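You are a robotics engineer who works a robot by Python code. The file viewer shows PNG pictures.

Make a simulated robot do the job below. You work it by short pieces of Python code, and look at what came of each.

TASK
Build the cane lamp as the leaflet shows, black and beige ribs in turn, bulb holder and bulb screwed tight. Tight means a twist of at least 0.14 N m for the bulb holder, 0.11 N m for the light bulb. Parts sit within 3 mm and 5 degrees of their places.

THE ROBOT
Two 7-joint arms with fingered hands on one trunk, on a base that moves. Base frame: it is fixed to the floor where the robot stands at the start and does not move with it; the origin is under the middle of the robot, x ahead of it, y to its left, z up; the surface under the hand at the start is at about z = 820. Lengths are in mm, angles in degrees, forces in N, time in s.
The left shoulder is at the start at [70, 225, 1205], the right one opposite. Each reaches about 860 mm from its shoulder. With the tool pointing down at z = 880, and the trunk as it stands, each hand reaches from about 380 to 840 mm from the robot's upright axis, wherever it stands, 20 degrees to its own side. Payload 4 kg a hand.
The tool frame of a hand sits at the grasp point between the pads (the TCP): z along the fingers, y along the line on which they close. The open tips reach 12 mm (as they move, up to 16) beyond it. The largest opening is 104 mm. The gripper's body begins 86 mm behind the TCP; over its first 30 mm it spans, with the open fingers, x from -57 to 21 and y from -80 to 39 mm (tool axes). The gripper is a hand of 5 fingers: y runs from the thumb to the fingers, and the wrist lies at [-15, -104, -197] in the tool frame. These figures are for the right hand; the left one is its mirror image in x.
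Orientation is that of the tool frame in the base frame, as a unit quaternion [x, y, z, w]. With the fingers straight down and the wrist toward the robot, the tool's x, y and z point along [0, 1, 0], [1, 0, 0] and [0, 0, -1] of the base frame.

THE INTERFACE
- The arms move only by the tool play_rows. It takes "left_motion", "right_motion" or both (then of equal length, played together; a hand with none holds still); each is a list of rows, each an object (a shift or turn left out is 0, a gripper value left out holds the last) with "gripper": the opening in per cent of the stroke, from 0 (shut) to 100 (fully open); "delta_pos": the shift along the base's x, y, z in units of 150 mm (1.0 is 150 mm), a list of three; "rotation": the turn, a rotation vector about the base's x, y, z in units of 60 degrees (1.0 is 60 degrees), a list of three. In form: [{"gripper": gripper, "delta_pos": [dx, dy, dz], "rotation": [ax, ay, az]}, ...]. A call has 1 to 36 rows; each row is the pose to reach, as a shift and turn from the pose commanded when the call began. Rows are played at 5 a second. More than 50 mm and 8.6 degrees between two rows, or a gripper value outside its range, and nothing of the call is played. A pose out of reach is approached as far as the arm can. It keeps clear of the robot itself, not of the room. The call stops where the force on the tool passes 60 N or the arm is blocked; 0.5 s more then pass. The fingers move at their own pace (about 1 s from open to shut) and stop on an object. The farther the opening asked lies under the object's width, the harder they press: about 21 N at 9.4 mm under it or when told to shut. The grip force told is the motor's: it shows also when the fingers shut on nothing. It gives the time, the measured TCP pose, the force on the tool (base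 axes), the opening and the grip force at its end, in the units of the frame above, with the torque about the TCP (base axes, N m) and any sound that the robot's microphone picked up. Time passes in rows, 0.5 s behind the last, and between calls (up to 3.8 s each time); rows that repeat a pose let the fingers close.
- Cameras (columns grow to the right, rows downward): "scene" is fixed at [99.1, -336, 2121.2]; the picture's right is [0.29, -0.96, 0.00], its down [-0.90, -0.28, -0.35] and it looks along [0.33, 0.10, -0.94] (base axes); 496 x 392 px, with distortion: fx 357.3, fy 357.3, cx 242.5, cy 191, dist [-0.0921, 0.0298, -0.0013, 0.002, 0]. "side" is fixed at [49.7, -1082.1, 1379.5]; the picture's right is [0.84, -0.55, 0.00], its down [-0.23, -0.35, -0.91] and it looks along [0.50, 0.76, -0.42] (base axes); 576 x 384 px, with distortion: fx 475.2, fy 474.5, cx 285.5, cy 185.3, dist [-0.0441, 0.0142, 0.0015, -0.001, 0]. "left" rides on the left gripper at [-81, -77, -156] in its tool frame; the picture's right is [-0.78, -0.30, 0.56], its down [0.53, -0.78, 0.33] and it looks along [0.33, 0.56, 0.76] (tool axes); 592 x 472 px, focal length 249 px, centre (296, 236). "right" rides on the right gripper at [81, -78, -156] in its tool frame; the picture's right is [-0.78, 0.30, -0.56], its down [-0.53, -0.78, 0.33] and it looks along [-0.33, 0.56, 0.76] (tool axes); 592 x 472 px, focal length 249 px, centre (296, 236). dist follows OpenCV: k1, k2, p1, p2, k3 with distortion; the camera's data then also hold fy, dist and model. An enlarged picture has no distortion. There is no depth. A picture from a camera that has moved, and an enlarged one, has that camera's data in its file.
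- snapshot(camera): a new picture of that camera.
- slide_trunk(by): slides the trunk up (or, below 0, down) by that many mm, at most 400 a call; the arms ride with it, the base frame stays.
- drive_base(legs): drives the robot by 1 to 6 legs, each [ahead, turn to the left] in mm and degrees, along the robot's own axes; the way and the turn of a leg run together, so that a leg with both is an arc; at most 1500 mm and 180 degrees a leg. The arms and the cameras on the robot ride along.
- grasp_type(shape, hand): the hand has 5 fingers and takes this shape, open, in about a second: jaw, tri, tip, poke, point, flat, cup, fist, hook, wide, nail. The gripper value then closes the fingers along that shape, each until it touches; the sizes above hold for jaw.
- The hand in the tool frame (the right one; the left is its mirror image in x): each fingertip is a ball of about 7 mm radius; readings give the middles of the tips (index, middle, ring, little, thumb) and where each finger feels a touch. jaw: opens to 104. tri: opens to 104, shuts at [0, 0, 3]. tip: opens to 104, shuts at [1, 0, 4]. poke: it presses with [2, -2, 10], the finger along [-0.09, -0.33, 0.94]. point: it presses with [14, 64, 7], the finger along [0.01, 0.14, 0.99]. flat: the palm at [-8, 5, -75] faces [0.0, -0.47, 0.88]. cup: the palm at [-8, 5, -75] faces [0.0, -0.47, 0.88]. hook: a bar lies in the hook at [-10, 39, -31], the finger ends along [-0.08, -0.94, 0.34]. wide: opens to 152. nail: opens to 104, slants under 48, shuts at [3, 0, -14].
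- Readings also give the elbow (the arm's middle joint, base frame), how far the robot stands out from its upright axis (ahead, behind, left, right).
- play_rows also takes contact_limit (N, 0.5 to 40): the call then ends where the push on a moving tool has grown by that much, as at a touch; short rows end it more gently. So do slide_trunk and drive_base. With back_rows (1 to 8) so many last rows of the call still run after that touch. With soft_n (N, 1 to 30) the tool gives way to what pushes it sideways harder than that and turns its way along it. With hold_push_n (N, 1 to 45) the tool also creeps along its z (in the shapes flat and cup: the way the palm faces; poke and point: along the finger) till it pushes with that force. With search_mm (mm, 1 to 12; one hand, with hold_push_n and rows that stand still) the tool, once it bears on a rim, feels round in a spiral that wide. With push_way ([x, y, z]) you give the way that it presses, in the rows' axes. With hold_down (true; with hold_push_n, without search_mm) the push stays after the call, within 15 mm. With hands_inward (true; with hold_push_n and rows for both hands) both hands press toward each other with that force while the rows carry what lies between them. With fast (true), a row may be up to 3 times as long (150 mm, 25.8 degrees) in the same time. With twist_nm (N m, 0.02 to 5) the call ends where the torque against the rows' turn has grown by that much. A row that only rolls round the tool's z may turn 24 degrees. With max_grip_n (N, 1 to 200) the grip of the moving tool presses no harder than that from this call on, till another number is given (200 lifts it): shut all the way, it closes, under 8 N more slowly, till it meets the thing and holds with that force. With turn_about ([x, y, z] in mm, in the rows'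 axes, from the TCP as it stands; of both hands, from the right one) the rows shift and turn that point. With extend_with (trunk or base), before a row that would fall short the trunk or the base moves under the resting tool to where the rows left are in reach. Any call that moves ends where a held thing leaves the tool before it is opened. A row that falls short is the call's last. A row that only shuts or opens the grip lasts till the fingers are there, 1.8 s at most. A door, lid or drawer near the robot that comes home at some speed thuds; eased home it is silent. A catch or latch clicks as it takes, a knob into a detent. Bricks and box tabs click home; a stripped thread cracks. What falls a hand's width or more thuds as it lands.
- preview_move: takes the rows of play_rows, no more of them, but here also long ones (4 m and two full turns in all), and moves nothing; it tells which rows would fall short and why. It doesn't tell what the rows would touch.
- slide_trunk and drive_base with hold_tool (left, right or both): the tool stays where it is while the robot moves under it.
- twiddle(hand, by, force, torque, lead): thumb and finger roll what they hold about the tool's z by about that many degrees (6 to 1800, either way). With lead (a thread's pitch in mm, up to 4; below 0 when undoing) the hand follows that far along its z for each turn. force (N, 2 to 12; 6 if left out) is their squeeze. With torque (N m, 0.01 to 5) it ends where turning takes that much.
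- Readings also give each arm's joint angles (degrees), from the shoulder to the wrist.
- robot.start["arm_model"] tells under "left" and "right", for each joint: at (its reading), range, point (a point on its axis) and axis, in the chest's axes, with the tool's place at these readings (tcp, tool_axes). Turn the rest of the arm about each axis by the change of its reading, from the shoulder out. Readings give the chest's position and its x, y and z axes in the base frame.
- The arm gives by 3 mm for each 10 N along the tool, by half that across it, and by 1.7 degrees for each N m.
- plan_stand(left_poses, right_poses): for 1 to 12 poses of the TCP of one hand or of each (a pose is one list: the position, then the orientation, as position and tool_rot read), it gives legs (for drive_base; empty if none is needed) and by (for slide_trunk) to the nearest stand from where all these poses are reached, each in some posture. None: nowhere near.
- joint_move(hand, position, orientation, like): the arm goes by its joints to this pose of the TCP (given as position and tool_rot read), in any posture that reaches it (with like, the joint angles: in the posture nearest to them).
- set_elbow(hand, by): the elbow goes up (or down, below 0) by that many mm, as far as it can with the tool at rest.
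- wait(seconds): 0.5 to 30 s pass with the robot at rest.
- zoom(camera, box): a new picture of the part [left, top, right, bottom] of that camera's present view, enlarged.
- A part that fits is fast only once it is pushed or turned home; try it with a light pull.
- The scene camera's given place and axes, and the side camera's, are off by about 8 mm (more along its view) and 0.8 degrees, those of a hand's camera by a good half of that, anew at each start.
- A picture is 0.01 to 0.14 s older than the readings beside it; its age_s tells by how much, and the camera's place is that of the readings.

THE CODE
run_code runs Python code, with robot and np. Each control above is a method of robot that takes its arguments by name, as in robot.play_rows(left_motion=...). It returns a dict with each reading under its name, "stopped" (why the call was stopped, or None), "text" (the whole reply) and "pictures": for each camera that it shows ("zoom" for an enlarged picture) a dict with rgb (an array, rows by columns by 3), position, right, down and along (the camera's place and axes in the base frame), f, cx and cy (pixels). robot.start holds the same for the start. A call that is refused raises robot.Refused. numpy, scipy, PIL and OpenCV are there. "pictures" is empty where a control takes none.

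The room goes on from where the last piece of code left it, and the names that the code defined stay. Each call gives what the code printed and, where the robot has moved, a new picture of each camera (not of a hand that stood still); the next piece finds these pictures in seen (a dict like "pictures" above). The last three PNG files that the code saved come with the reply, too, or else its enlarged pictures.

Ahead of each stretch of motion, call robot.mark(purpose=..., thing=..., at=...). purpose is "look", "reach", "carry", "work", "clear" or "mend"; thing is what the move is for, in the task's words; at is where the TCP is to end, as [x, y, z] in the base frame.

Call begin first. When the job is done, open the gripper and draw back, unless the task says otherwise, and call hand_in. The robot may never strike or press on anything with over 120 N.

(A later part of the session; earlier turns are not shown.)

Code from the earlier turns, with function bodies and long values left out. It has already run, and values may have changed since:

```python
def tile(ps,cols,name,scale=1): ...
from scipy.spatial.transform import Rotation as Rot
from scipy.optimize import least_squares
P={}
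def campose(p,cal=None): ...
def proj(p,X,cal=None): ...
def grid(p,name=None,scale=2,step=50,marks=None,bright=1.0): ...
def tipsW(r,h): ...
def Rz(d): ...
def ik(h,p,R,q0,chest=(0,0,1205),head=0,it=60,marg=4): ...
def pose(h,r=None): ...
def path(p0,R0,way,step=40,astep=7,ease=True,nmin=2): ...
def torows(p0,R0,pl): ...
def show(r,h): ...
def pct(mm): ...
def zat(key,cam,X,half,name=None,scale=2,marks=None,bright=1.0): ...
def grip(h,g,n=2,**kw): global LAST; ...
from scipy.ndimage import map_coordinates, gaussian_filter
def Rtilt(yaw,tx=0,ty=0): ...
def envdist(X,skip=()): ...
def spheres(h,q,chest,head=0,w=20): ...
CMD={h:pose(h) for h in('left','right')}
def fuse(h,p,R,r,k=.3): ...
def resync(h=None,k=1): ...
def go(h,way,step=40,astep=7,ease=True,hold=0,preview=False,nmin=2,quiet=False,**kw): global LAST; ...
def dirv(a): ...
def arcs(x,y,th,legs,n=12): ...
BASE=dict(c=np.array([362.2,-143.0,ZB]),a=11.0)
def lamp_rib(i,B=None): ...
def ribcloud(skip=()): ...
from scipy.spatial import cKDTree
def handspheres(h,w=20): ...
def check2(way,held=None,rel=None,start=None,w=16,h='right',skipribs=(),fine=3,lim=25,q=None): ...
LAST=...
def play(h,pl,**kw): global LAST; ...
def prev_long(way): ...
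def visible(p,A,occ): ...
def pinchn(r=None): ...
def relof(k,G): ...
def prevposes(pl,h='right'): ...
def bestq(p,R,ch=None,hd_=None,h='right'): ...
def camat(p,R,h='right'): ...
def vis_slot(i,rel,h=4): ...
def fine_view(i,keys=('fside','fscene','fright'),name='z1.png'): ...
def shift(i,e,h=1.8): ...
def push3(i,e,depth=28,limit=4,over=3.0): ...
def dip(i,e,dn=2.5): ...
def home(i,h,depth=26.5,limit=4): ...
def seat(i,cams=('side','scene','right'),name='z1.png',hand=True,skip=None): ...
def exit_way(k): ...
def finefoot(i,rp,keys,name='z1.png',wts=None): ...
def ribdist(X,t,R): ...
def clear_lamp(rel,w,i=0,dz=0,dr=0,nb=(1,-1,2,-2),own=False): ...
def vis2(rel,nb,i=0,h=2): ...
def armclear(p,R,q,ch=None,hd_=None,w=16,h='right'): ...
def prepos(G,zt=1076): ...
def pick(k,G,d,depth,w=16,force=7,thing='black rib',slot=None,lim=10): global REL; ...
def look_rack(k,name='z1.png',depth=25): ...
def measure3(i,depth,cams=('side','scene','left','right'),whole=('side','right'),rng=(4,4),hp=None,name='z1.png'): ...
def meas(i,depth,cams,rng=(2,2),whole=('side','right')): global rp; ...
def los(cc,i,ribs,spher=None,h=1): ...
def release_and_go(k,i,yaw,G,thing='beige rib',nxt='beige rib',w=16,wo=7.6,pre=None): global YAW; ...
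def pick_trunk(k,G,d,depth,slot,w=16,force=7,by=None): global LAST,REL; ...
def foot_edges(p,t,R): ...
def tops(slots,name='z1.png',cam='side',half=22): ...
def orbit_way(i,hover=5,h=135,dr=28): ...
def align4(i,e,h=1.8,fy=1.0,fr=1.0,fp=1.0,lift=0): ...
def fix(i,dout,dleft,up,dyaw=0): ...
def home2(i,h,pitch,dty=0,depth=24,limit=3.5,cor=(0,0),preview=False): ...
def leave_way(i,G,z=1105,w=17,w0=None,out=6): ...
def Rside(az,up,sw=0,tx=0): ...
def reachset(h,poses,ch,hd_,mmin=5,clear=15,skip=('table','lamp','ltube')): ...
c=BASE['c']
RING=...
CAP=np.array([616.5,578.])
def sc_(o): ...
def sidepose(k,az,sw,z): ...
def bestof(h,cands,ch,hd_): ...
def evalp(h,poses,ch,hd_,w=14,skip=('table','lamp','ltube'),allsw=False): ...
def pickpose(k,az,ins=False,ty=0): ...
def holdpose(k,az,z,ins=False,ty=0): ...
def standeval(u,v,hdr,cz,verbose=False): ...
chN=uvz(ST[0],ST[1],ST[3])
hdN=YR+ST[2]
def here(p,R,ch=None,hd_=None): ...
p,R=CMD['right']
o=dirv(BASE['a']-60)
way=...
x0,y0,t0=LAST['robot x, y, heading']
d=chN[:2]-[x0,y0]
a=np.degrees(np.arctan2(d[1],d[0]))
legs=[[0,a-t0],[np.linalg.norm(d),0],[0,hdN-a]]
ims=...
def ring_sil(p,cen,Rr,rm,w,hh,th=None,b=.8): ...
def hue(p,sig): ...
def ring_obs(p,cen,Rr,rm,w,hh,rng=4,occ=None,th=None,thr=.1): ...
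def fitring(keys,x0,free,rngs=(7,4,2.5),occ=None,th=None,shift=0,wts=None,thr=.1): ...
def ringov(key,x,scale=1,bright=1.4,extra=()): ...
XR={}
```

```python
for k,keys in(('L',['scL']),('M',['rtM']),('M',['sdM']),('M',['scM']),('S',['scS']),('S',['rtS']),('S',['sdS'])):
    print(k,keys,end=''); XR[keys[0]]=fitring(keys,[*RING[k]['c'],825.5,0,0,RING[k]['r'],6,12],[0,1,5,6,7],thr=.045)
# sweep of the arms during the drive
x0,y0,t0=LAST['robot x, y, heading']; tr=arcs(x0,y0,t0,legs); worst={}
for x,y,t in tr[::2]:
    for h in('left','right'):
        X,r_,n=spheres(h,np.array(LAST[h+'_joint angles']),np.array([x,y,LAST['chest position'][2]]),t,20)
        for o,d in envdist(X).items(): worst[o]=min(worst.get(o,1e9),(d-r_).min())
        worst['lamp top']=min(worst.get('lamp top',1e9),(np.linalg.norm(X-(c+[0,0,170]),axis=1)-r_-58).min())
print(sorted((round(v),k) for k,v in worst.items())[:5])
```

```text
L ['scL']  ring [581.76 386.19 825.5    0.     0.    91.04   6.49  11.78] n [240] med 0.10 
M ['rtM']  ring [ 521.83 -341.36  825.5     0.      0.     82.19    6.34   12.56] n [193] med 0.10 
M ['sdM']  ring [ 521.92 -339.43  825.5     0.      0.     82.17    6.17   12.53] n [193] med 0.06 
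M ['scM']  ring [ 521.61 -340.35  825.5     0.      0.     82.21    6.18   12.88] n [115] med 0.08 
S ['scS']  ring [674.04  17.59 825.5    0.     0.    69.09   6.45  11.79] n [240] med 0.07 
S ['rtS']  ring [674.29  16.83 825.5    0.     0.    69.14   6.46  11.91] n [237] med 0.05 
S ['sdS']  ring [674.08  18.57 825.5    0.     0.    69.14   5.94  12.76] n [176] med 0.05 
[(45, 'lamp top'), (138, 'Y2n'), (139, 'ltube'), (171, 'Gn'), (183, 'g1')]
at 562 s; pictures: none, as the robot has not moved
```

```python
RING['L'].update(c=np.array([581.7,386.2]),r=91.05); RING['M'].update(c=np.array([521.8,-340.3]),r=82.2); RING['S'].update(c=np.array([674.1,17.6]),r=69.1)
robot.mark(purpose='reach',thing='large ring',at=[503,432,830])
r=robot.drive_base(legs=[[float(a),float(b)] for a,b in legs]); LAST=r; resync(); show(r,'left'); show(r,'right'); print(r['robot x, y, heading'],r['chest position'])
```

```text
left t 570.7 p [ 458.1  470.6 1185.9] yaw -21.9 z [-0.  0. -1.] F [-1.1, 0.4, -0.3] M [-0.02, 0.03, 0.02] w 31.0 gf 0.0 stop: None
right t 570.7 p [ 483.3  -44.9 1130. ] yaw 11.2 z [-0.05  0.36 -0.93] F [0.2, 0.5, 0.6] M [-0.02, -0.01, 0.0] w 19.4 gf 0.0 stop: None
[-3.1, 104.9, -1.6] [-2.1, 104.9, 1363.2]
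at 571 s; pictures: scene, right, left, side
```

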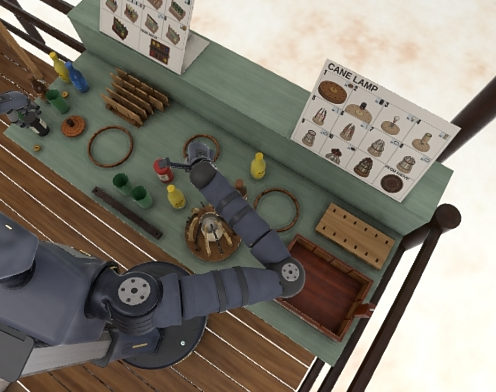

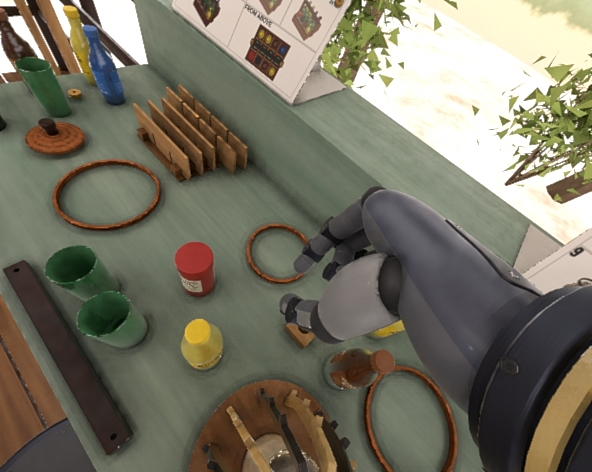

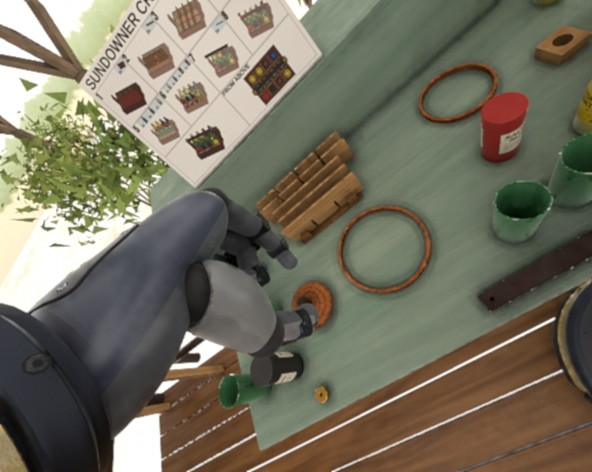

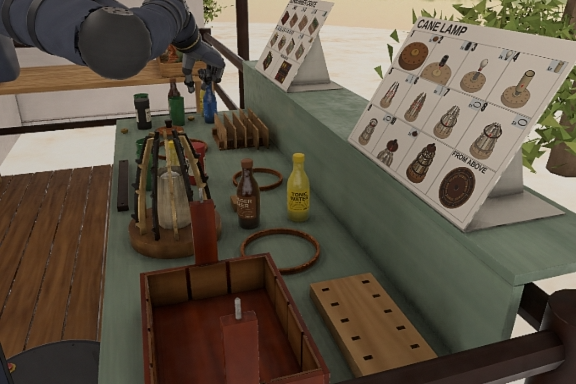

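```python
chs=np.array(LAST['chest position']); hd=LAST['robot x, y, heading'][2]
def slerp(R0,R1,f): return Rot.from_rotvec(f*Rot.from_matrix(R1@R0.T).as_rotvec()).as_matrix()@R0
def lampclear(h,pl,w=20,q=None,other=None,verbose=True,lim=45):
    tree=cKDTree(ribcloud(())); worst={}; q=np.array(LAST[h+'_joint angles'] if q is None else q); em=0
    for k,(p,R,g) in enumerate(pl):
        w=w if g is None else g*1.04
        q,e_=ik(h,p,R,q,chs,hd,30); em=max(em,e_); X2,r2,n=spheres(h,q,chs,hd,w); X,r_,_=handspheres(h,w); X=np.r_[X@R.T+p,X2[len(r_):]]
        D=envdist(X,('table',)); D['ribs']=tree.query(X)[0]-3
        if other is not None: D['other']=(np.linalg.norm(X[:,None]-other[0][None],axis=2)-other[1][None]).min(1)
        for o,d in D.items():
            i=np.argmin(d-r2)
            if (d-r2)[i]<worst.get(o,(1e9,))[0]: worst[o]=(round(float((d-r2)[i]),1),n[i],k)
    if verbose: print('  ',h,'ik %.0f'%em,q.round(),sorted((v,o) for o,v in worst.items() if v[0]<lim))
    return q
pS,RS_=sidepose('L',-124,-20,190); pre=pS-45*RS_[:,2]
p,R=CMD['right']
wayR=[(np.array([400,-170,1150.]),slerp(R,RS_,.4),pct(26)),(np.array([290,-262,1110.]),slerp(R,RS_,.85),pct(26)),(pre,RS_,pct(26))]
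plR=path(*CMD['right'],wayR,40,8); print(len(plR),pre); lampclear('right',plR); prevposes(plR+path(pre,RS_,[(pS,RS_),(pS-[0,0,155],RS_)]),'right')
gL,RL=pickpose('L',150); wayL=[(gL+[-8,8,150],RL,pct(24)),(gL+[0,0,32],RL,pct(24))]
plL=path(*CMD['left'],wayL,40,8); print(len(plL),gL); lampclear('left',plL)
for az in(86,116):
    pH,RH_=holdpose('L',az,195); w2=[(gL,RL),(gL+[0,0,150],RL),((gL+pH)/2*[1,1,0]+[0,0,1100],slerp(RL,RH_,.5)),(pH+[0,0,55],RH_),(pH,RH_)]
    pl=path(*plL[-1][:2],w2); lampclear('left',plL+pl); prevposes(plL+pl,'left')
```

```text
21 [ 272.05 -246.99 1042.91]
   right ik 0 [  95.  130. -142.  128.  127.  -22.   90.] []
  preview: every row is in reach
10 [502.85 431.72 830.  ]
   left ik 0 [ 37.  63. -75.  87.  66. -21.  -0.] []
   left ik 0 [ 63.  10. -83. 101.  68. -60.  -5.] [((13.0, 'idip', 32), 'ribs')]
  preview: every row is in reach
   left ik 0 [ 65.   7. -92. 115.  38. -70.  48.] [((13.0, 'idip', 33), 'ribs')]
  preview: every row is in reach
at 571 s; pictures: scene, side
```

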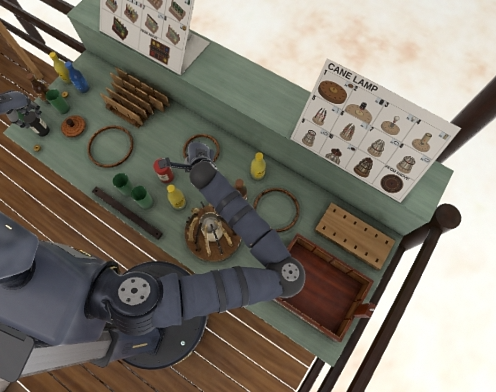

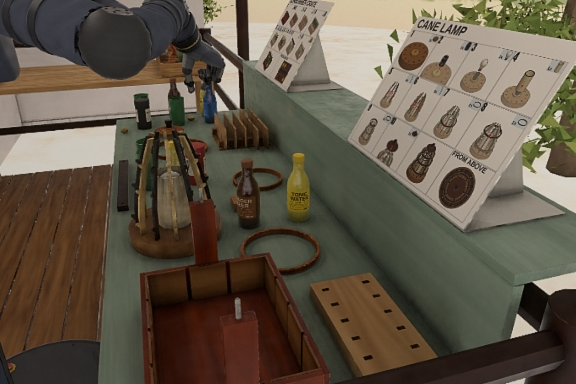

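```python
def resample(p0,R0,way,n):
    lo,hi=1.,60.
    for _ in range(30):
        s=(lo+hi)/2; m=len(path(p0,R0,way,s,s/5))
        if m==n: break
        if m>n: lo=s
        else: hi=s
    pl=path(p0,R0,way,s,s/5); return pl+[pl[-1]]*(n-len(pl))
def play2(plL,plR,**kw):
    global LAST
    n=max(len(plL),len(plR)); plL=plL+[plL[-1]]*(n-len(plL)); plR=plR+[plR[-1]]*(n-len(plR))
    r=robot.play_rows(left_motion=torows(*CMD['left'],plL),right_motion=torows(*CMD['right'],plR),**kw); LAST=r
    for h,pl in(('left',plL),('right',plR)):
        if r['stopped']: CMD[h]=pose(h,r)
        else: fuse(h,pl[-1][0],pl[-1][1],r)
        show(r,h); print('   q',r[h+'_joint angles'],'elbow',r[h+'_elbow'])
    return r
plL=resample(*CMD['left'],wayL,16)
robot.mark(purpose='reach',thing='large ring',at=gL.tolist())
r=play2(plL,plR)
zat('a','left',gL,110,None); x=fitring(['a'],[*RING['L']['c'],825.5,0,0,91.05,6.3,12],[0,1],thr=.045)
tile([ringov('a',x,1.5,extra=[tipsW('left')] if False else [])],1,'z1.png')
```

```text
left t 575.3 p [502.4 431.7 860.3] yaw -29.6 z [-0.   -0.01 -1.  ] F [-0.4, -0.3, 0.1] M [-0.01, -0.02, 0.03] w 23.7 gf 0.0 stop: None
   | left joints allow a turn about the tool's z of: [0.0, 0.0]
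   | right joints allow a turn about the tool's z of: [60.0, -10.0]
   q [50.2, 63.4, -92.7, 87.4, 64.0, -14.8, 9.1] elbow [207.7, 608.9, 1255.4]
right t 575.3 p [ 272.7 -246.  1043.7] yaw 153.0 z [ 0.81  0.59 -0.  ] F [0.2, 0.0, 1.1] M [0.0, 0.02, 0.01] w 25.0 gf 0.0 stop: None
   | left joints allow a turn about the tool's z of: [0.0, 0.0]
   | right joints allow a turn about the tool's z of: [60.0, -10.0]
   q [86.5, 124.1, -139.9, 128.5, 146.9, -15.7, 73.0] elbow [-121.1, -398.1, 1358.6]
  ring [582.14 387.2  825.5    0.     0.    91.05   6.3   12.  ] n [53] med 0.10
at 575 s; pictures: scene, right, left, side, z1.png
```

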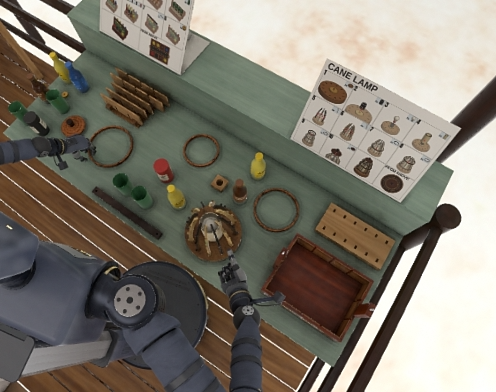

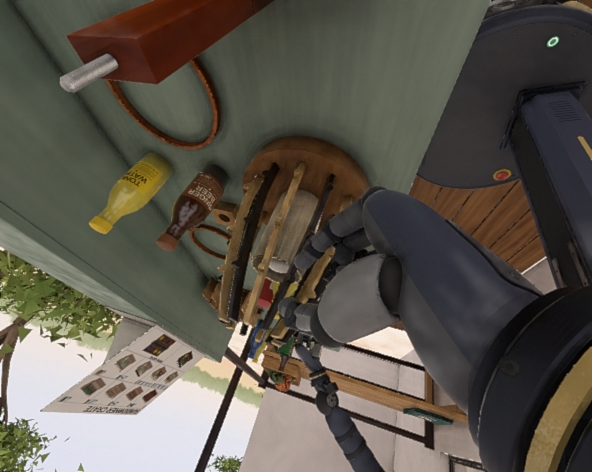

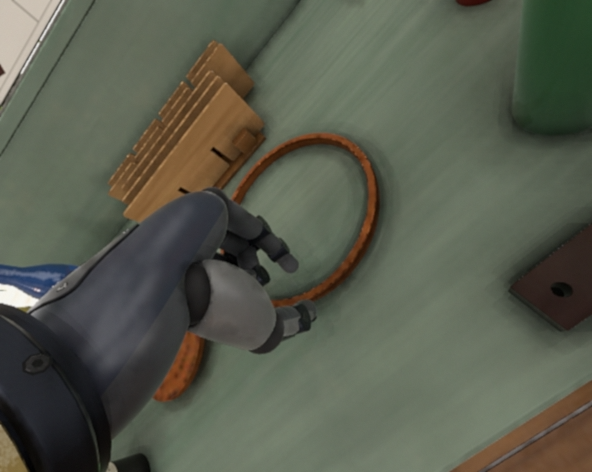

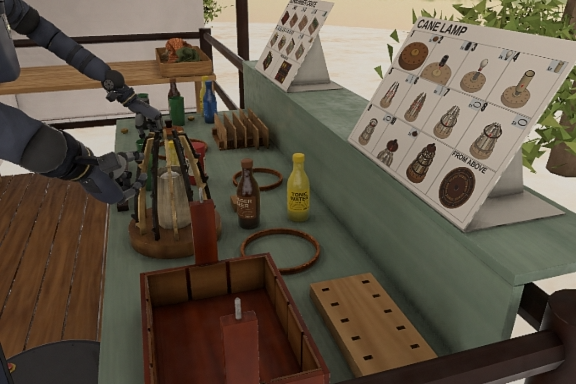

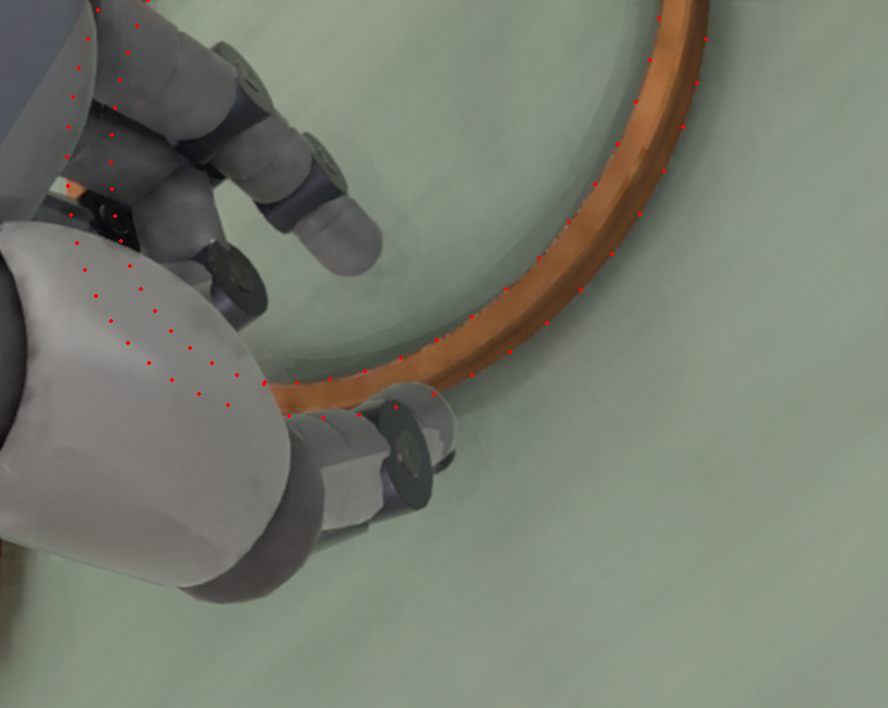

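```python
cL=np.array([582.0,386.8]); RLp=Rtilt(-30,-7,0); g=np.r_[cL,0]+91.05*dirv(150); g=g-(RLp@[0,-.5,3.5])*[1,1,0]
pl=path(*CMD['left'],[(g+[0,0,838],RLp,pct(16))],12,4)
pl+=[(g+[0,0,z],RLp,None) for z in(836,834.5,833,831.8,830.6,829.4)]
r=play('left',pl[:-6]); r=play('left',pl[-6:],contact_limit=2.5); print(r['left_fingertips'], tipsW('left') if False else '')
p,R=pose('left'); print((np.array(r['left_fingertips'])@R.T+p)[[0,4]])
zat('a','left',p,60,'z1.png',1.5,bright=1.4)
```

```text
left t 576.6 p [503.4 431.8 837.1] yaw -30.2 z [ 0.11 -0.07 -0.99] F [-0.9, 0.3, 0.1] M [-0.01, -0.01, 0.01] w 14.1 gf 0.0 stop: None
   | left joints allow a turn about the tool's z of: [0.0, 0.0]
left t 578.0 p [502.6 432.1 834.3] yaw -30.1 z [ 0.11 -0.06 -0.99] F [0.6, 0.9, 0.2] M [0.03, 0.02, -0.02] w 14.0 gf 0.1 stop: stopped in row 4 (left hand): the force on the tool changed by as much as was asked; the commanded pose now lies on the row's line, as far along as the tool got
   | left joints allow a turn about the tool's z of: [0.0, 0.0]
   | stopped in row 4 (left hand): the force on the tool changed by as much as was asked; the commanded pose now lies on the row's line, as far along as the tool got
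[[-0.1, 14.9, 4.1], [8.7, -4.2, -46.5], [24.8, -7.0, -54.4], [35.8, -8.0, -60.9], [0.1, -15.9, 3.0]] 
[[515.77 424.33 832.07]
 [489.32 439.92 829.36]]
at 578 s; pictures: scene, right, left, side, z1.png
```

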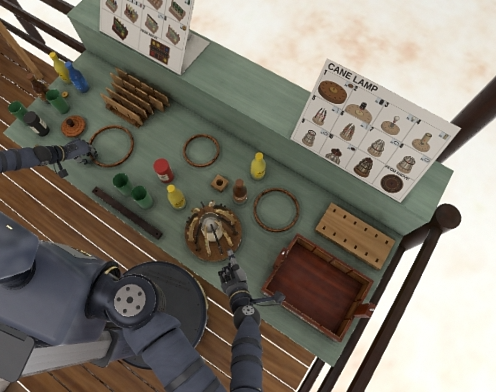

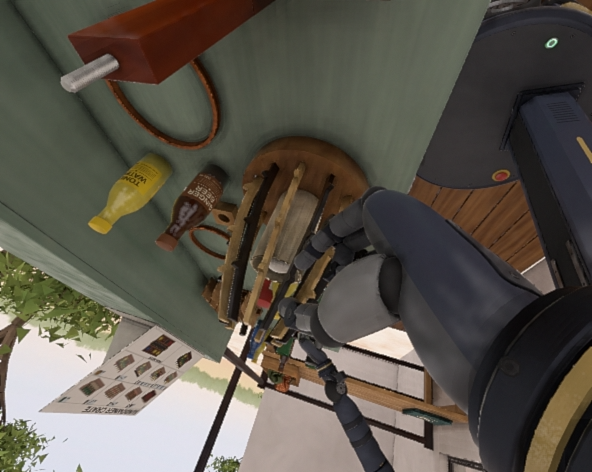

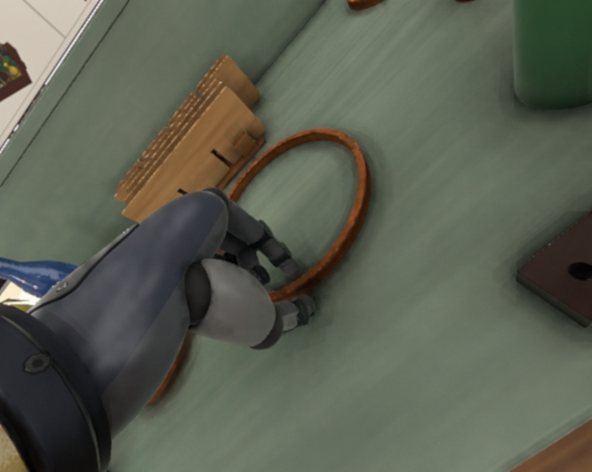

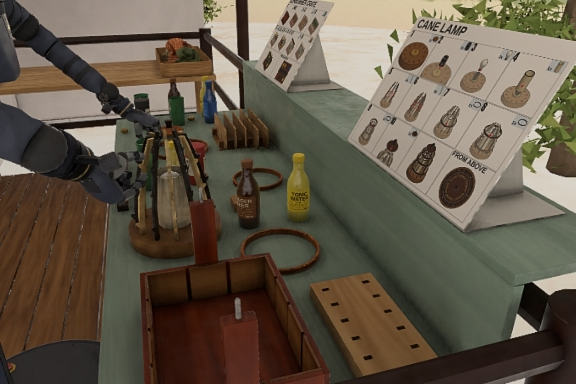

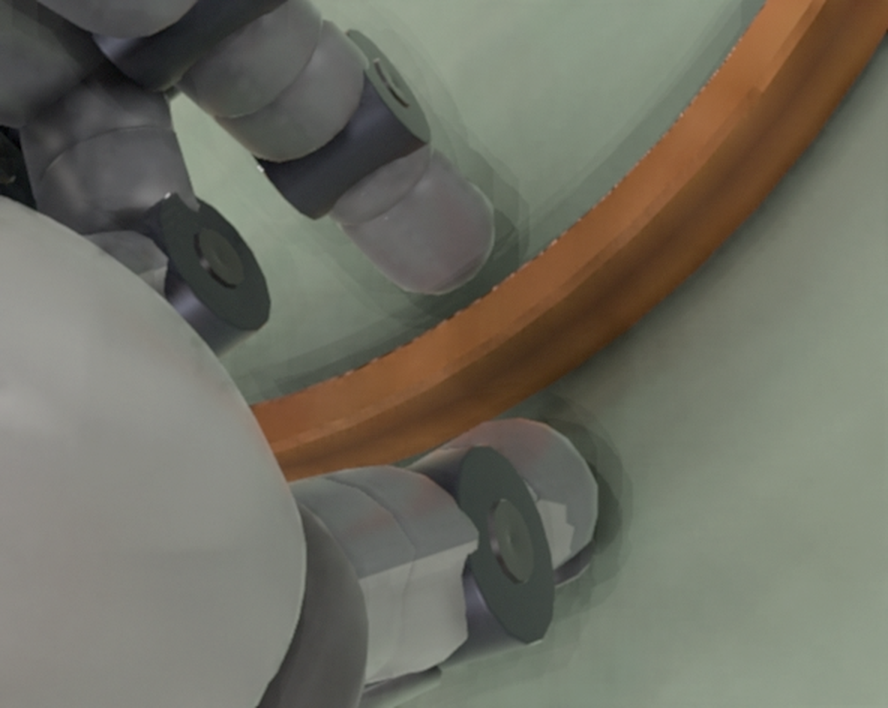

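```python
zat('a','left',np.r_[cL,825],125,None); x=fitring(['a'],[*cL,825.5,0,0,91.05,6.3,12],[0,1,2],thr=.045)
T_=(np.array(LAST['left_fingertips'])@R.T+p)[[0,4]]; print('tips: radius',np.linalg.norm(T_[:,:2]-x[:2],axis=1).round(1),'above the ring bottom',(T_[:,2]-x[2]+6).round(1))
tile([ringov('a',x,1.5,extra=[T_])],1,'z1.png')
```

```text
ring [583.75 385.96 827.71   0.     0.    91.05   6.3   12.  ] n [160] med 0.12 
tips: radius [ 78.1 108.8] above the ring bottom [10.4  7.7]
at 578 s; pictures: z1.png
```

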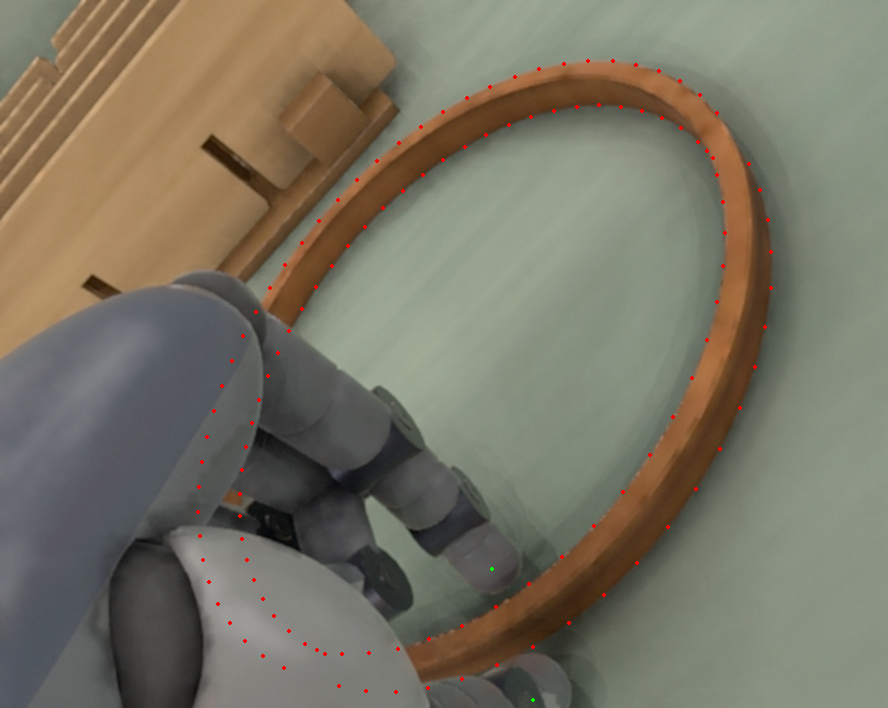

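```python
p,R=CMD['left']; p1=p-1.6*dirv(150)+[0,0,-.9]
r=play('left',[((p+p1)/2+[0,0,.3],R,pct(8)),(p1,R,0),(p1,R,0),(p1,R,0),(p1,R,0)],max_grip_n=12); print(np.array(r['left_fingertips'])[[0,4]])
if r['left_grasp_force']<9: r=grip('left',0,1)
robot.mark(purpose='carry',thing='large ring',at=holdpose('L',86,195)[0].tolist())
p,R=CMD['left']; r=go('left',[(p+[0,0,45],R)],step=10,hold=1); print(np.array(r['left_fingertips'])[[0,4]])
X0=np.r_[cL,825.5+45]
zat('a','left',X0,125,None); zat('b','scene',X0,34,None); x=fitring(['a'],[*X0,0,0,91.05,6.3,12],[0,1,2,3,4],rngs=(14,8,4,2.5),thr=.045)
tile([ringov('a',x,1.2),ringov('b',x,1.2)],2,'z1.png')
```

```text
left t 580.0 p [504.4 430.4 834.6] yaw -30.1 z [ 0.11 -0.06 -0.99] F [-0.6, 0.0, 1.5] M [0.0, 0.01, 0.02] w 6.6 gf 12.6 stop: None
   | left_mean force: [0.31, -0.11, 1.06]
   | left_touch: [[-1.0, 3.2, 2.7], -, -, -, [-1.5, -3.8, 2.9]]
   | left joints allow a turn about the tool's z of: [0.0, 0.0]
[[-0.7  6.9  3.3]
 [ 0.1 -7.5  1.6]]
left t 581.7 p [505.1 429.9 878.5] yaw -30.1 z [ 0.11 -0.06 -0.99] F [0.2, 0.3, 0.1] M [0.0, 0.0, 0.0] w 6.6 gf 12.0 stop: None
   | left_touch: [[-1.0, 2.3, 2.4], -, -, -, [-1.3, -3.3, 2.9]]
   | left joints allow a turn about the tool's z of: [0.0, 0.0]
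[[-0.7  6.9  3.3]
 [ 0.1 -7.5  1.6]]
  ring [583.55 384.27 861.06   3.     4.58  91.05   6.3   12.  ] n [141] med 0.12
at 582 s; pictures: scene, left, side, z1.png
```

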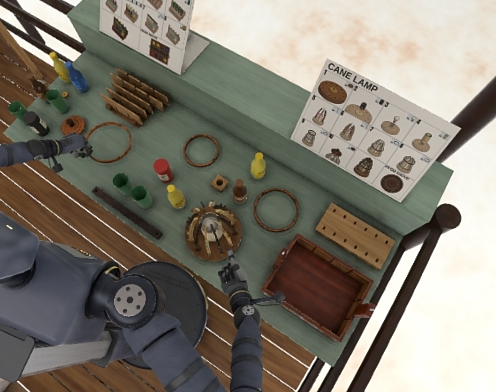

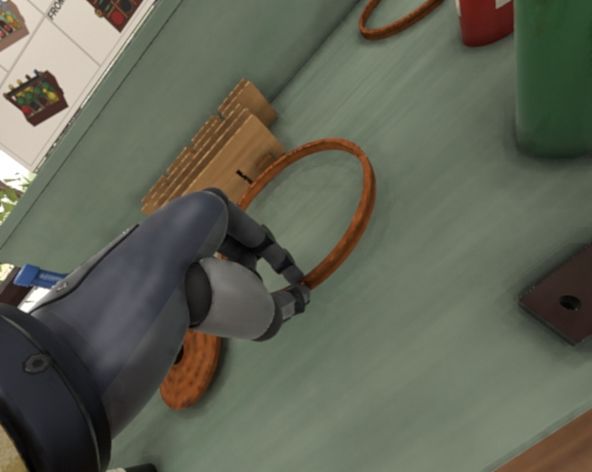

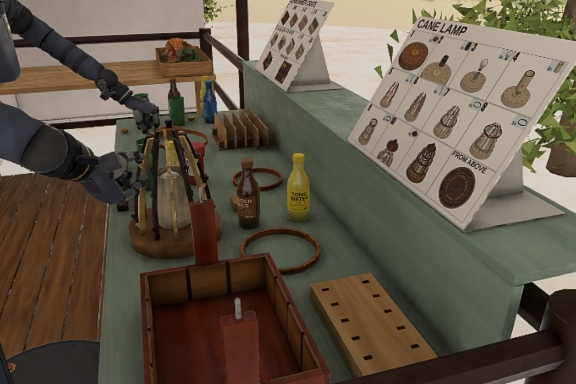

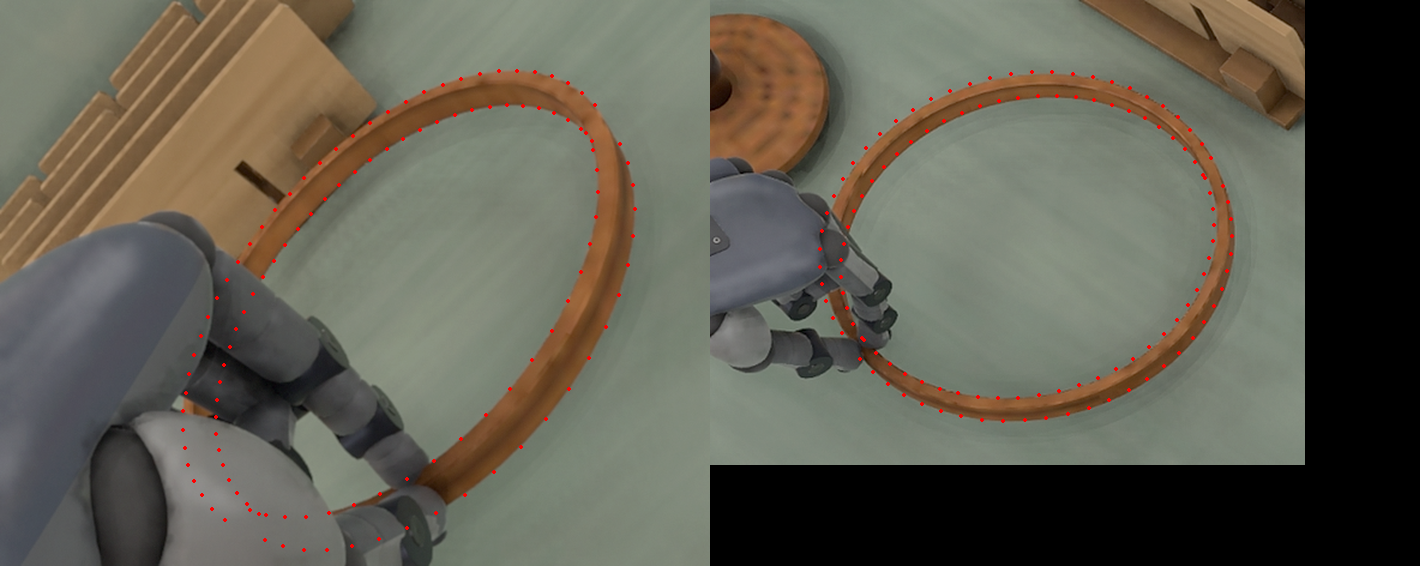

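```python
def RRm(x): return Rot.from_rotvec(np.radians([x[3],x[4],0])).as_matrix()
def ringrel(h,x):
    p,R=pose(h); return (x[:3]-p)@R,RRm(x)[:,2]@R
def ringnow(h,rel,k):
    p,R=pose(h); n=R@rel[1]; n=n*np.sign(n[2]); v=np.cross([0,0,1],n); v=v/(np.linalg.norm(v)+1e-12)*np.degrees(np.arccos(min(1,n[2]))); return np.r_[p+R@rel[0],v[0],v[1],RING[k]['r'],6.3,12]
def level(R,rel,f=1.):
    n=R@rel[1]; n=n*np.sign(n[2]); v=np.cross(n,[0,0,1]); v=v/(np.linalg.norm(v)+1e-12)*np.arccos(min(1,n[2])); return Rot.from_rotvec(f*v).as_matrix()@R
def ringpts(p,R,rel,k):
    n=R@rel[1]; a=np.cross(n,[1,.1,0]); a/=np.linalg.norm(a); b=np.cross(n,a); th=np.radians(np.arange(0,360,5.))[:,None]; return p+R@rel[0]+RING[k]['r']*(np.cos(th)*a+np.sin(th)*b)
def ringclear(pl,rel,k,other=None,lim=50):
    tree=cKDTree(ribcloud(())); worst={}
    for j,(p,R,g) in enumerate(pl):
        X=ringpts(p,R,rel,k); D=envdist(X,('table',)); D['ribs']=tree.query(X)[0]-3
        if other is not None: D['other']=(np.linalg.norm(X[:,None]-other[0][None],axis=2)-other[1][None]).min(1)
        for o,d in D.items():
            if d.min()-6<worst.get(o,(1e9,))[0]: worst[o]=(round(float(d.min()-6),1),j)
    print('   ring',sorted((v,o) for o,v in worst.items() if v[0]<lim))
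def armsph(h,w=20): return spheres(h,np.array(LAST[h+'_joint angles']),chs,hd,w)[:2]
relL=ringrel('left',x); print(relL)
p,R=CMD['left']; Rl=level(R,relL); RH_=Rz(-34)@Rl; pH=c+[0,0,243]-RH_@relL[0]
way=[(p+[-5,-15,110],slerp(R,Rl,.7)),(np.r_[.55*p[:2]+.45*pH[:2],1102],Rz(-14)@Rl),(pH+[8,50,12],Rz(-30)@Rl),(pH,RH_)]
pl=path(p,R,way,36,6); print(len(pl),pH); lampclear('left',pl,6,other=armsph('right')); ringclear(pl,relL,'L',armsph('right'))
r=prevposes(pl+[(pH-[0,0,55],RH_,None)],'left')
if r['text'].startswith('every'):
    r=play('left',pl+[pl[-1]]); print(np.array(r['left_fingertips'])[[0,4]])
    x0=ringnow('left',relL,'L'); zat('a','left',x0[:3],125,None); zat('b','scene',x0[:3],42,None); zat('c','side',x0[:3],55,None); zat('d','right',x0[:3],130,None)
    x=fitring(['a'],x0,[0,1,2,3,4],rngs=(10,6,4,2.5),thr=.045); print(x0.round(1))
    tile([ringov(k,x,1.2) for k in'abcd'],2,'z1.png')
```

```text
(array([-0.02, 87.91, 28.5 ]), array([-0.01,  0.22, -0.98]))
20 [ 322.19  -60.15 1104.63]
   left ik 0 [ 58.  11. -83. 125.  29. -71.  46.] []
   ring [((37.1, 15), 'ribs'), ((41.1, 19), 'other')]
  preview: every row is in reach
left t 586.3 p [ 324.4  -53.4 1106.4] yaw -63.1 z [ 0.09 -0.19 -0.98] F [0.1, -0.4, 0.2] M [-0.01, -0.04, -0.03] w 0.0 gf 9.4 stop: stopped in row 21 (left hand): the held thing left the tool; the commanded pose is now the measured one
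   | left joints allow a turn about the tool's z of: [200.0, -50.0]
   | heard: thud
   | stopped in row 21 (left hand): the held thing left the tool; the commanded pose is now the measured one
[[-2.1  6.4  3.9]
 [-0.1 -6.7  3.4]]
  ring [ 333.51 -131.31 1099.75   12.35   29.1    91.05    6.3    12.  ] n [3] med 0.00 
[ 365.9 -135.4 1097.     0.5   -0.1   91.     6.3   12. ]
at 586 s; pictures: scene, right, left, side, z1.png
```

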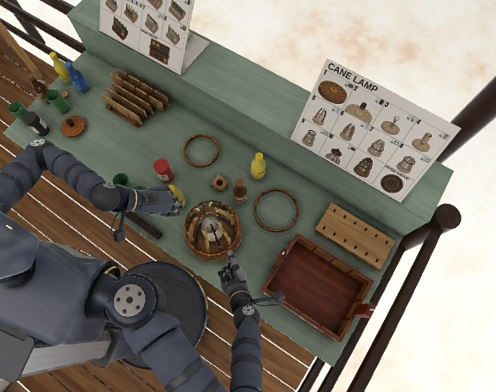

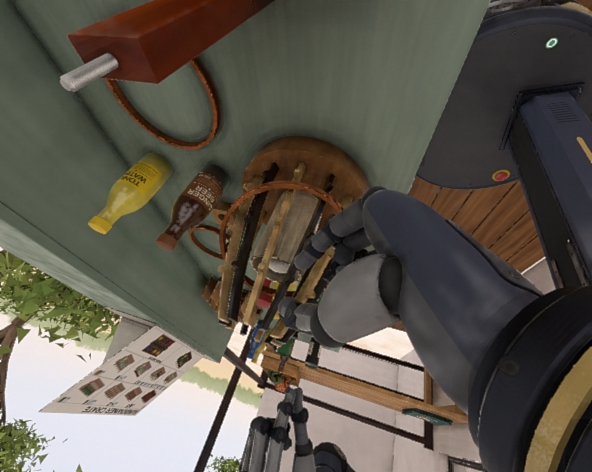

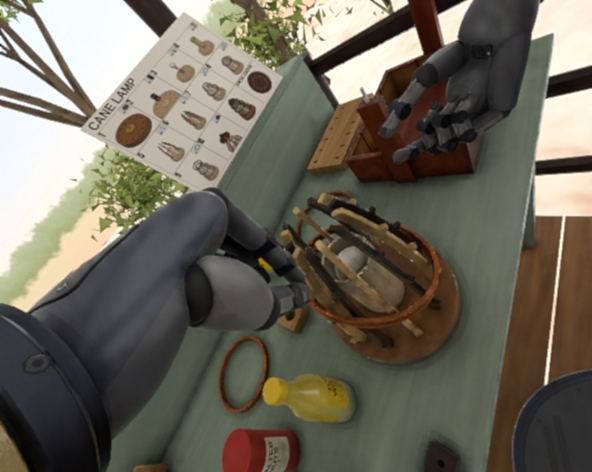

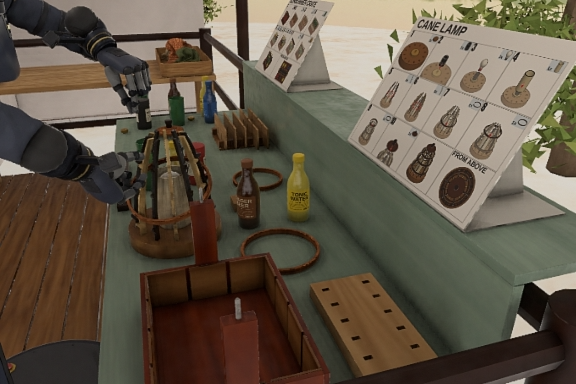

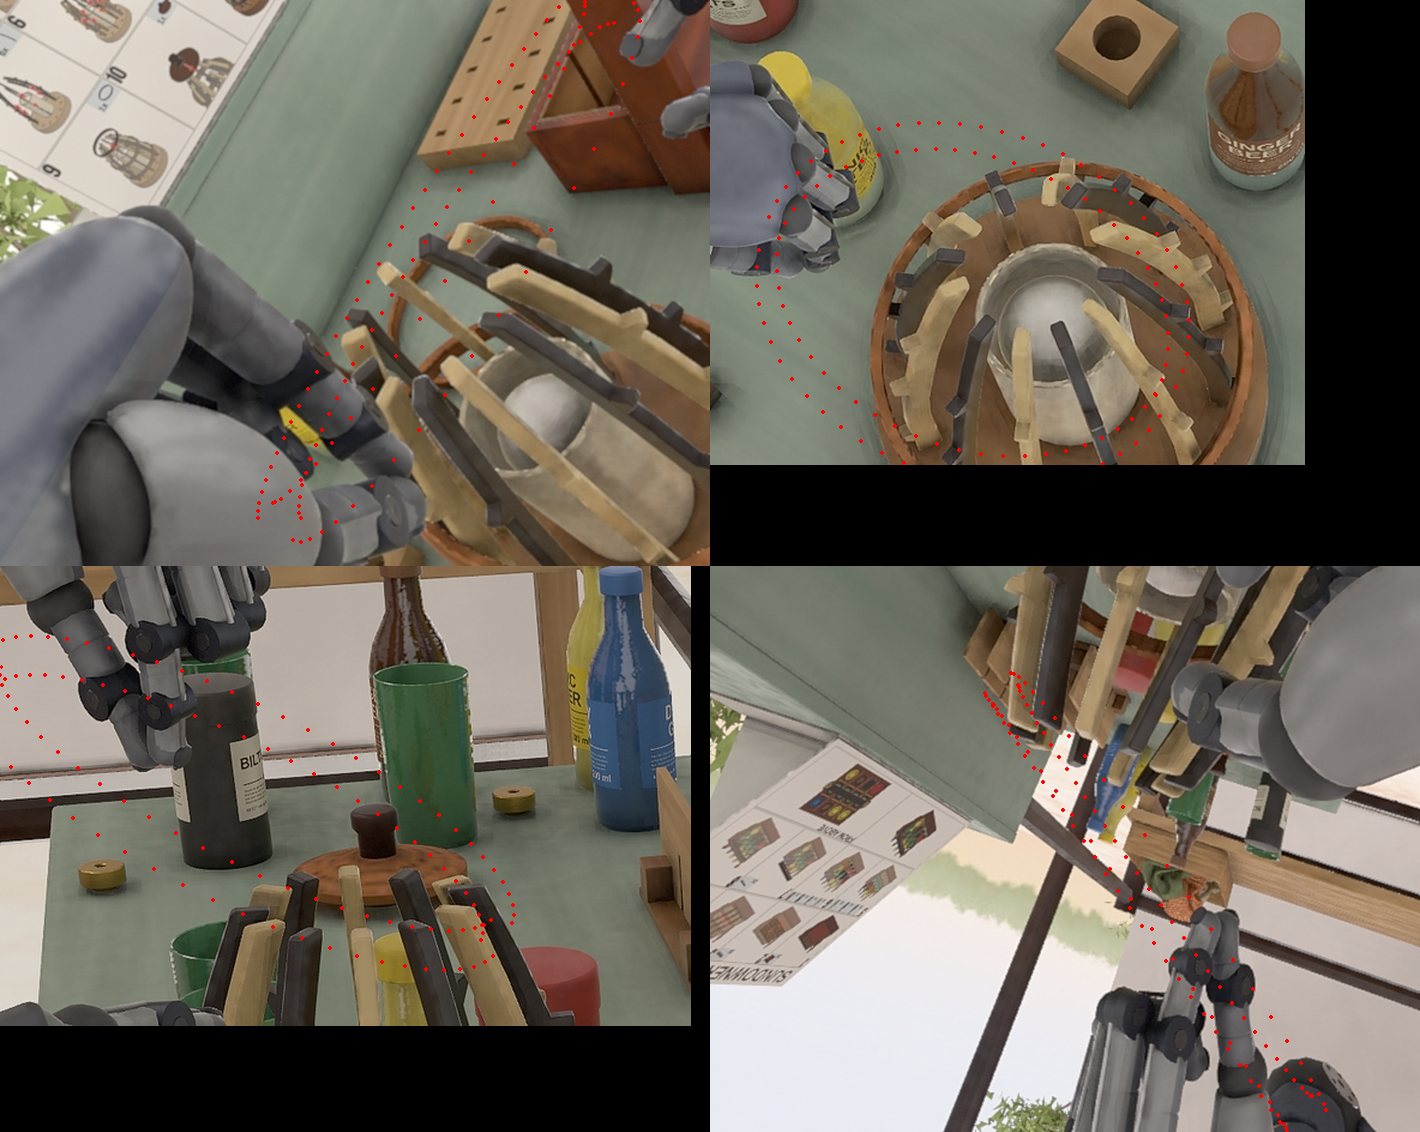

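```python
X0=c+[0,0,75]
zat('a','left',X0,110,None); zat('b','scene',X0,42,None); zat('c','side',X0,60,None); zat('d','right',X0,120,None)
tile([grid(P[k],None,1.3,bright=1.5) for k in'abcd'],2,'z1.png')
```

```text
at 586 s; pictures: z1.png
```

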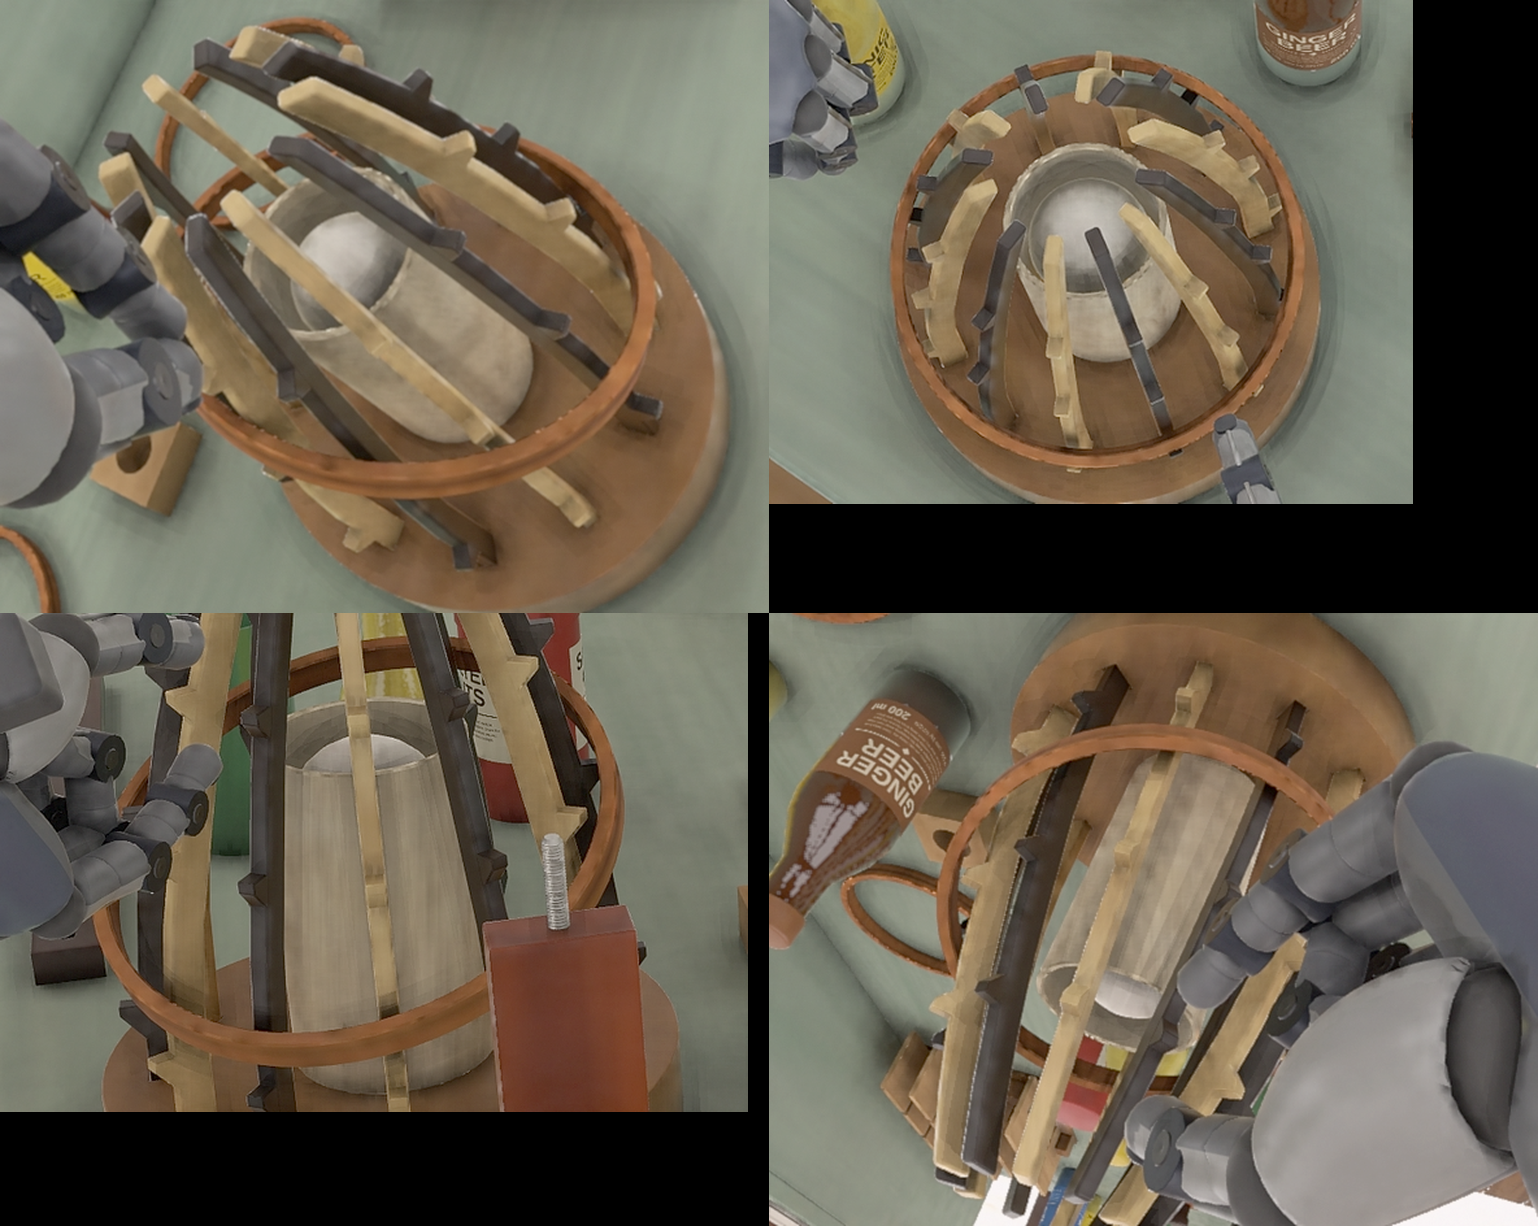

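```python
pts={'a':[(600,405),(500,468),(400,481),(300,462),(230,420),(643,310),(625,235),(570,170)],'b':[(1100,63),(1000,84),(925,160),(898,260),(920,360),(1000,440),(1100,459),(1200,425),(1275,345),(1297,260),(1270,160),(1200,92)],'c':[(400,655),(240,700),(140,790),(102,920),(170,1015),(300,1048),(430,1020),(595,880),(610,780),(570,705)],'d':[(1150,738),(1050,755),(970,820),(945,900),(1250,762),(1320,812)]}
offs={'a':(0,0),'b':(769,0),'c':(0,613),'d':(769,613)}
th=np.radians(np.arange(0,360,.5))
def resr(x):
    X=x[:3]+91.05*np.c_[np.cos(th),np.sin(th),0*th]@RRm(x).T; out=[]
    for k in'abcd':
        u=proj(P[k],X); s=P[k]['f']/np.linalg.norm(campose(P[k])[1]-x[:3]); q=(np.array(pts[k])-offs[k])/1.3
        out+=list(np.linalg.norm(u[None]-q[:,None],axis=2).min(1)/s)
    return np.array(out)
s=least_squares(resr,[*(c+[0,0,80]),12,-12],diff_step=1e-3,loss='soft_l1'); print(s.x.round(1),np.median(s.fun))
x=fitring(list('abcd'),[*s.x,91.05,6.3,12],[0,1,2,3,4],rngs=(4,3,2.5),thr=.04,shift=.7)
n=RRm(x)[:,2]; print('centre off',(x[:3]-c).round(1),'tilt',np.degrees(np.arccos(n[2])).round(1),'high side az',np.degrees(np.arctan2(-n[1],-n[0])).round())
for i in range(12):
    az=11-30*i; d=dirv(az); o=[]
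    X=x[:3]+88.05*np.c_[np.cos(th),np.sin(th),0*th]@RRm(x).T
    for dz in(-6,6):
        Y=X+dz*n-c; j=np.argmax((Y[:,:2]@d[:2])/np.linalg.norm(Y[:,:2],axis=1)); o.append((round(np.linalg.norm(Y[j,:2]),1),round(Y[j,2],1),'gap %.1f'%(ribdist(Y[j]+c,lamp_rib(i)[0]+[0,0,1.5],lamp_rib(i)[1])[0])))
    print(i,az,o)
tile([ringov(k,x,1.2) for k in'abcd'],2,'z1.png')
```

```text
[ 355.  -149.4  942.3   17.9  -17.7] 0.5234470652046734
  ring [ 355.08 -149.25  942.5    17.48  -19.51   91.05    6.3    12.  ] n [62, 115, 136, 53] med 0.18 [[-0.4, -1.0], [-0.1, -0.1], [0.3, 0.5], [0.2, -0.1]]
centre off [-7.1 -6.3 89.6] tilt 26.2 high side az 42.0
0 11 [(np.float64(74.8), np.float64(119.2), 'gap 3.6'), (np.float64(69.8), np.float64(130.5), 'gap 1.5')]
1 -19 [(np.float64(81.4), np.float64(107.1), 'gap 2.0'), (np.float64(77.9), np.float64(119.5), 'gap 6.8')]
2 -49 [(np.float64(87.7), np.float64(87.0), 'gap 8.7'), (np.float64(87.2), np.float64(100.1), 'gap 5.0')]
3 -79 [(np.float64(89.2), np.float64(65.2), 'gap 6.5'), (np.float64(91.9), np.float64(77.7), 'gap 10.8')]
4 -109 [(np.float64(87.0), np.float64(50.1), 'gap 2.4'), (np.float64(91.8), np.float64(61.5), 'gap 8.6')]
5 -139 [(np.float64(85.8), np.float64(45.3), 'gap 0.8'), (np.float64(91.1), np.float64(56.1), 'gap 7.3')]
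6 -169 [(np.float64(87.3), np.float64(50.7), 'gap 2.7'), (np.float64(91.9), np.float64(62.1), 'gap 8.8')]
7 -199 [(np.float64(89.4), np.float64(66.2), 'gap 6.8'), (np.float64(91.9), np.float64(78.8), 'gap 11.0')]
8 -229 [(np.float64(87.7), np.float64(88.2), 'gap 8.9'), (np.float64(86.9), np.float64(101.6), 'gap 4.2')]
9 -259 [(np.float64(81.1), np.float64(108.1), 'gap 3.0'), (np.float64(77.5), np.float64(120.4), 'gap 6.6')]
10 -289 [(np.float64(74.6), np.float64(119.7), 'gap 3.5'), (np.float64(69.7), np.float64(130.9), 'gap 1.4')]
11 -319 [(np.float64(72.2), np.float64(123.1), 'gap 2.0'), (np.float64(66.9), np.float64(133.8), 'gap -0.6')]
at 586 s; pictures: z1.png
```

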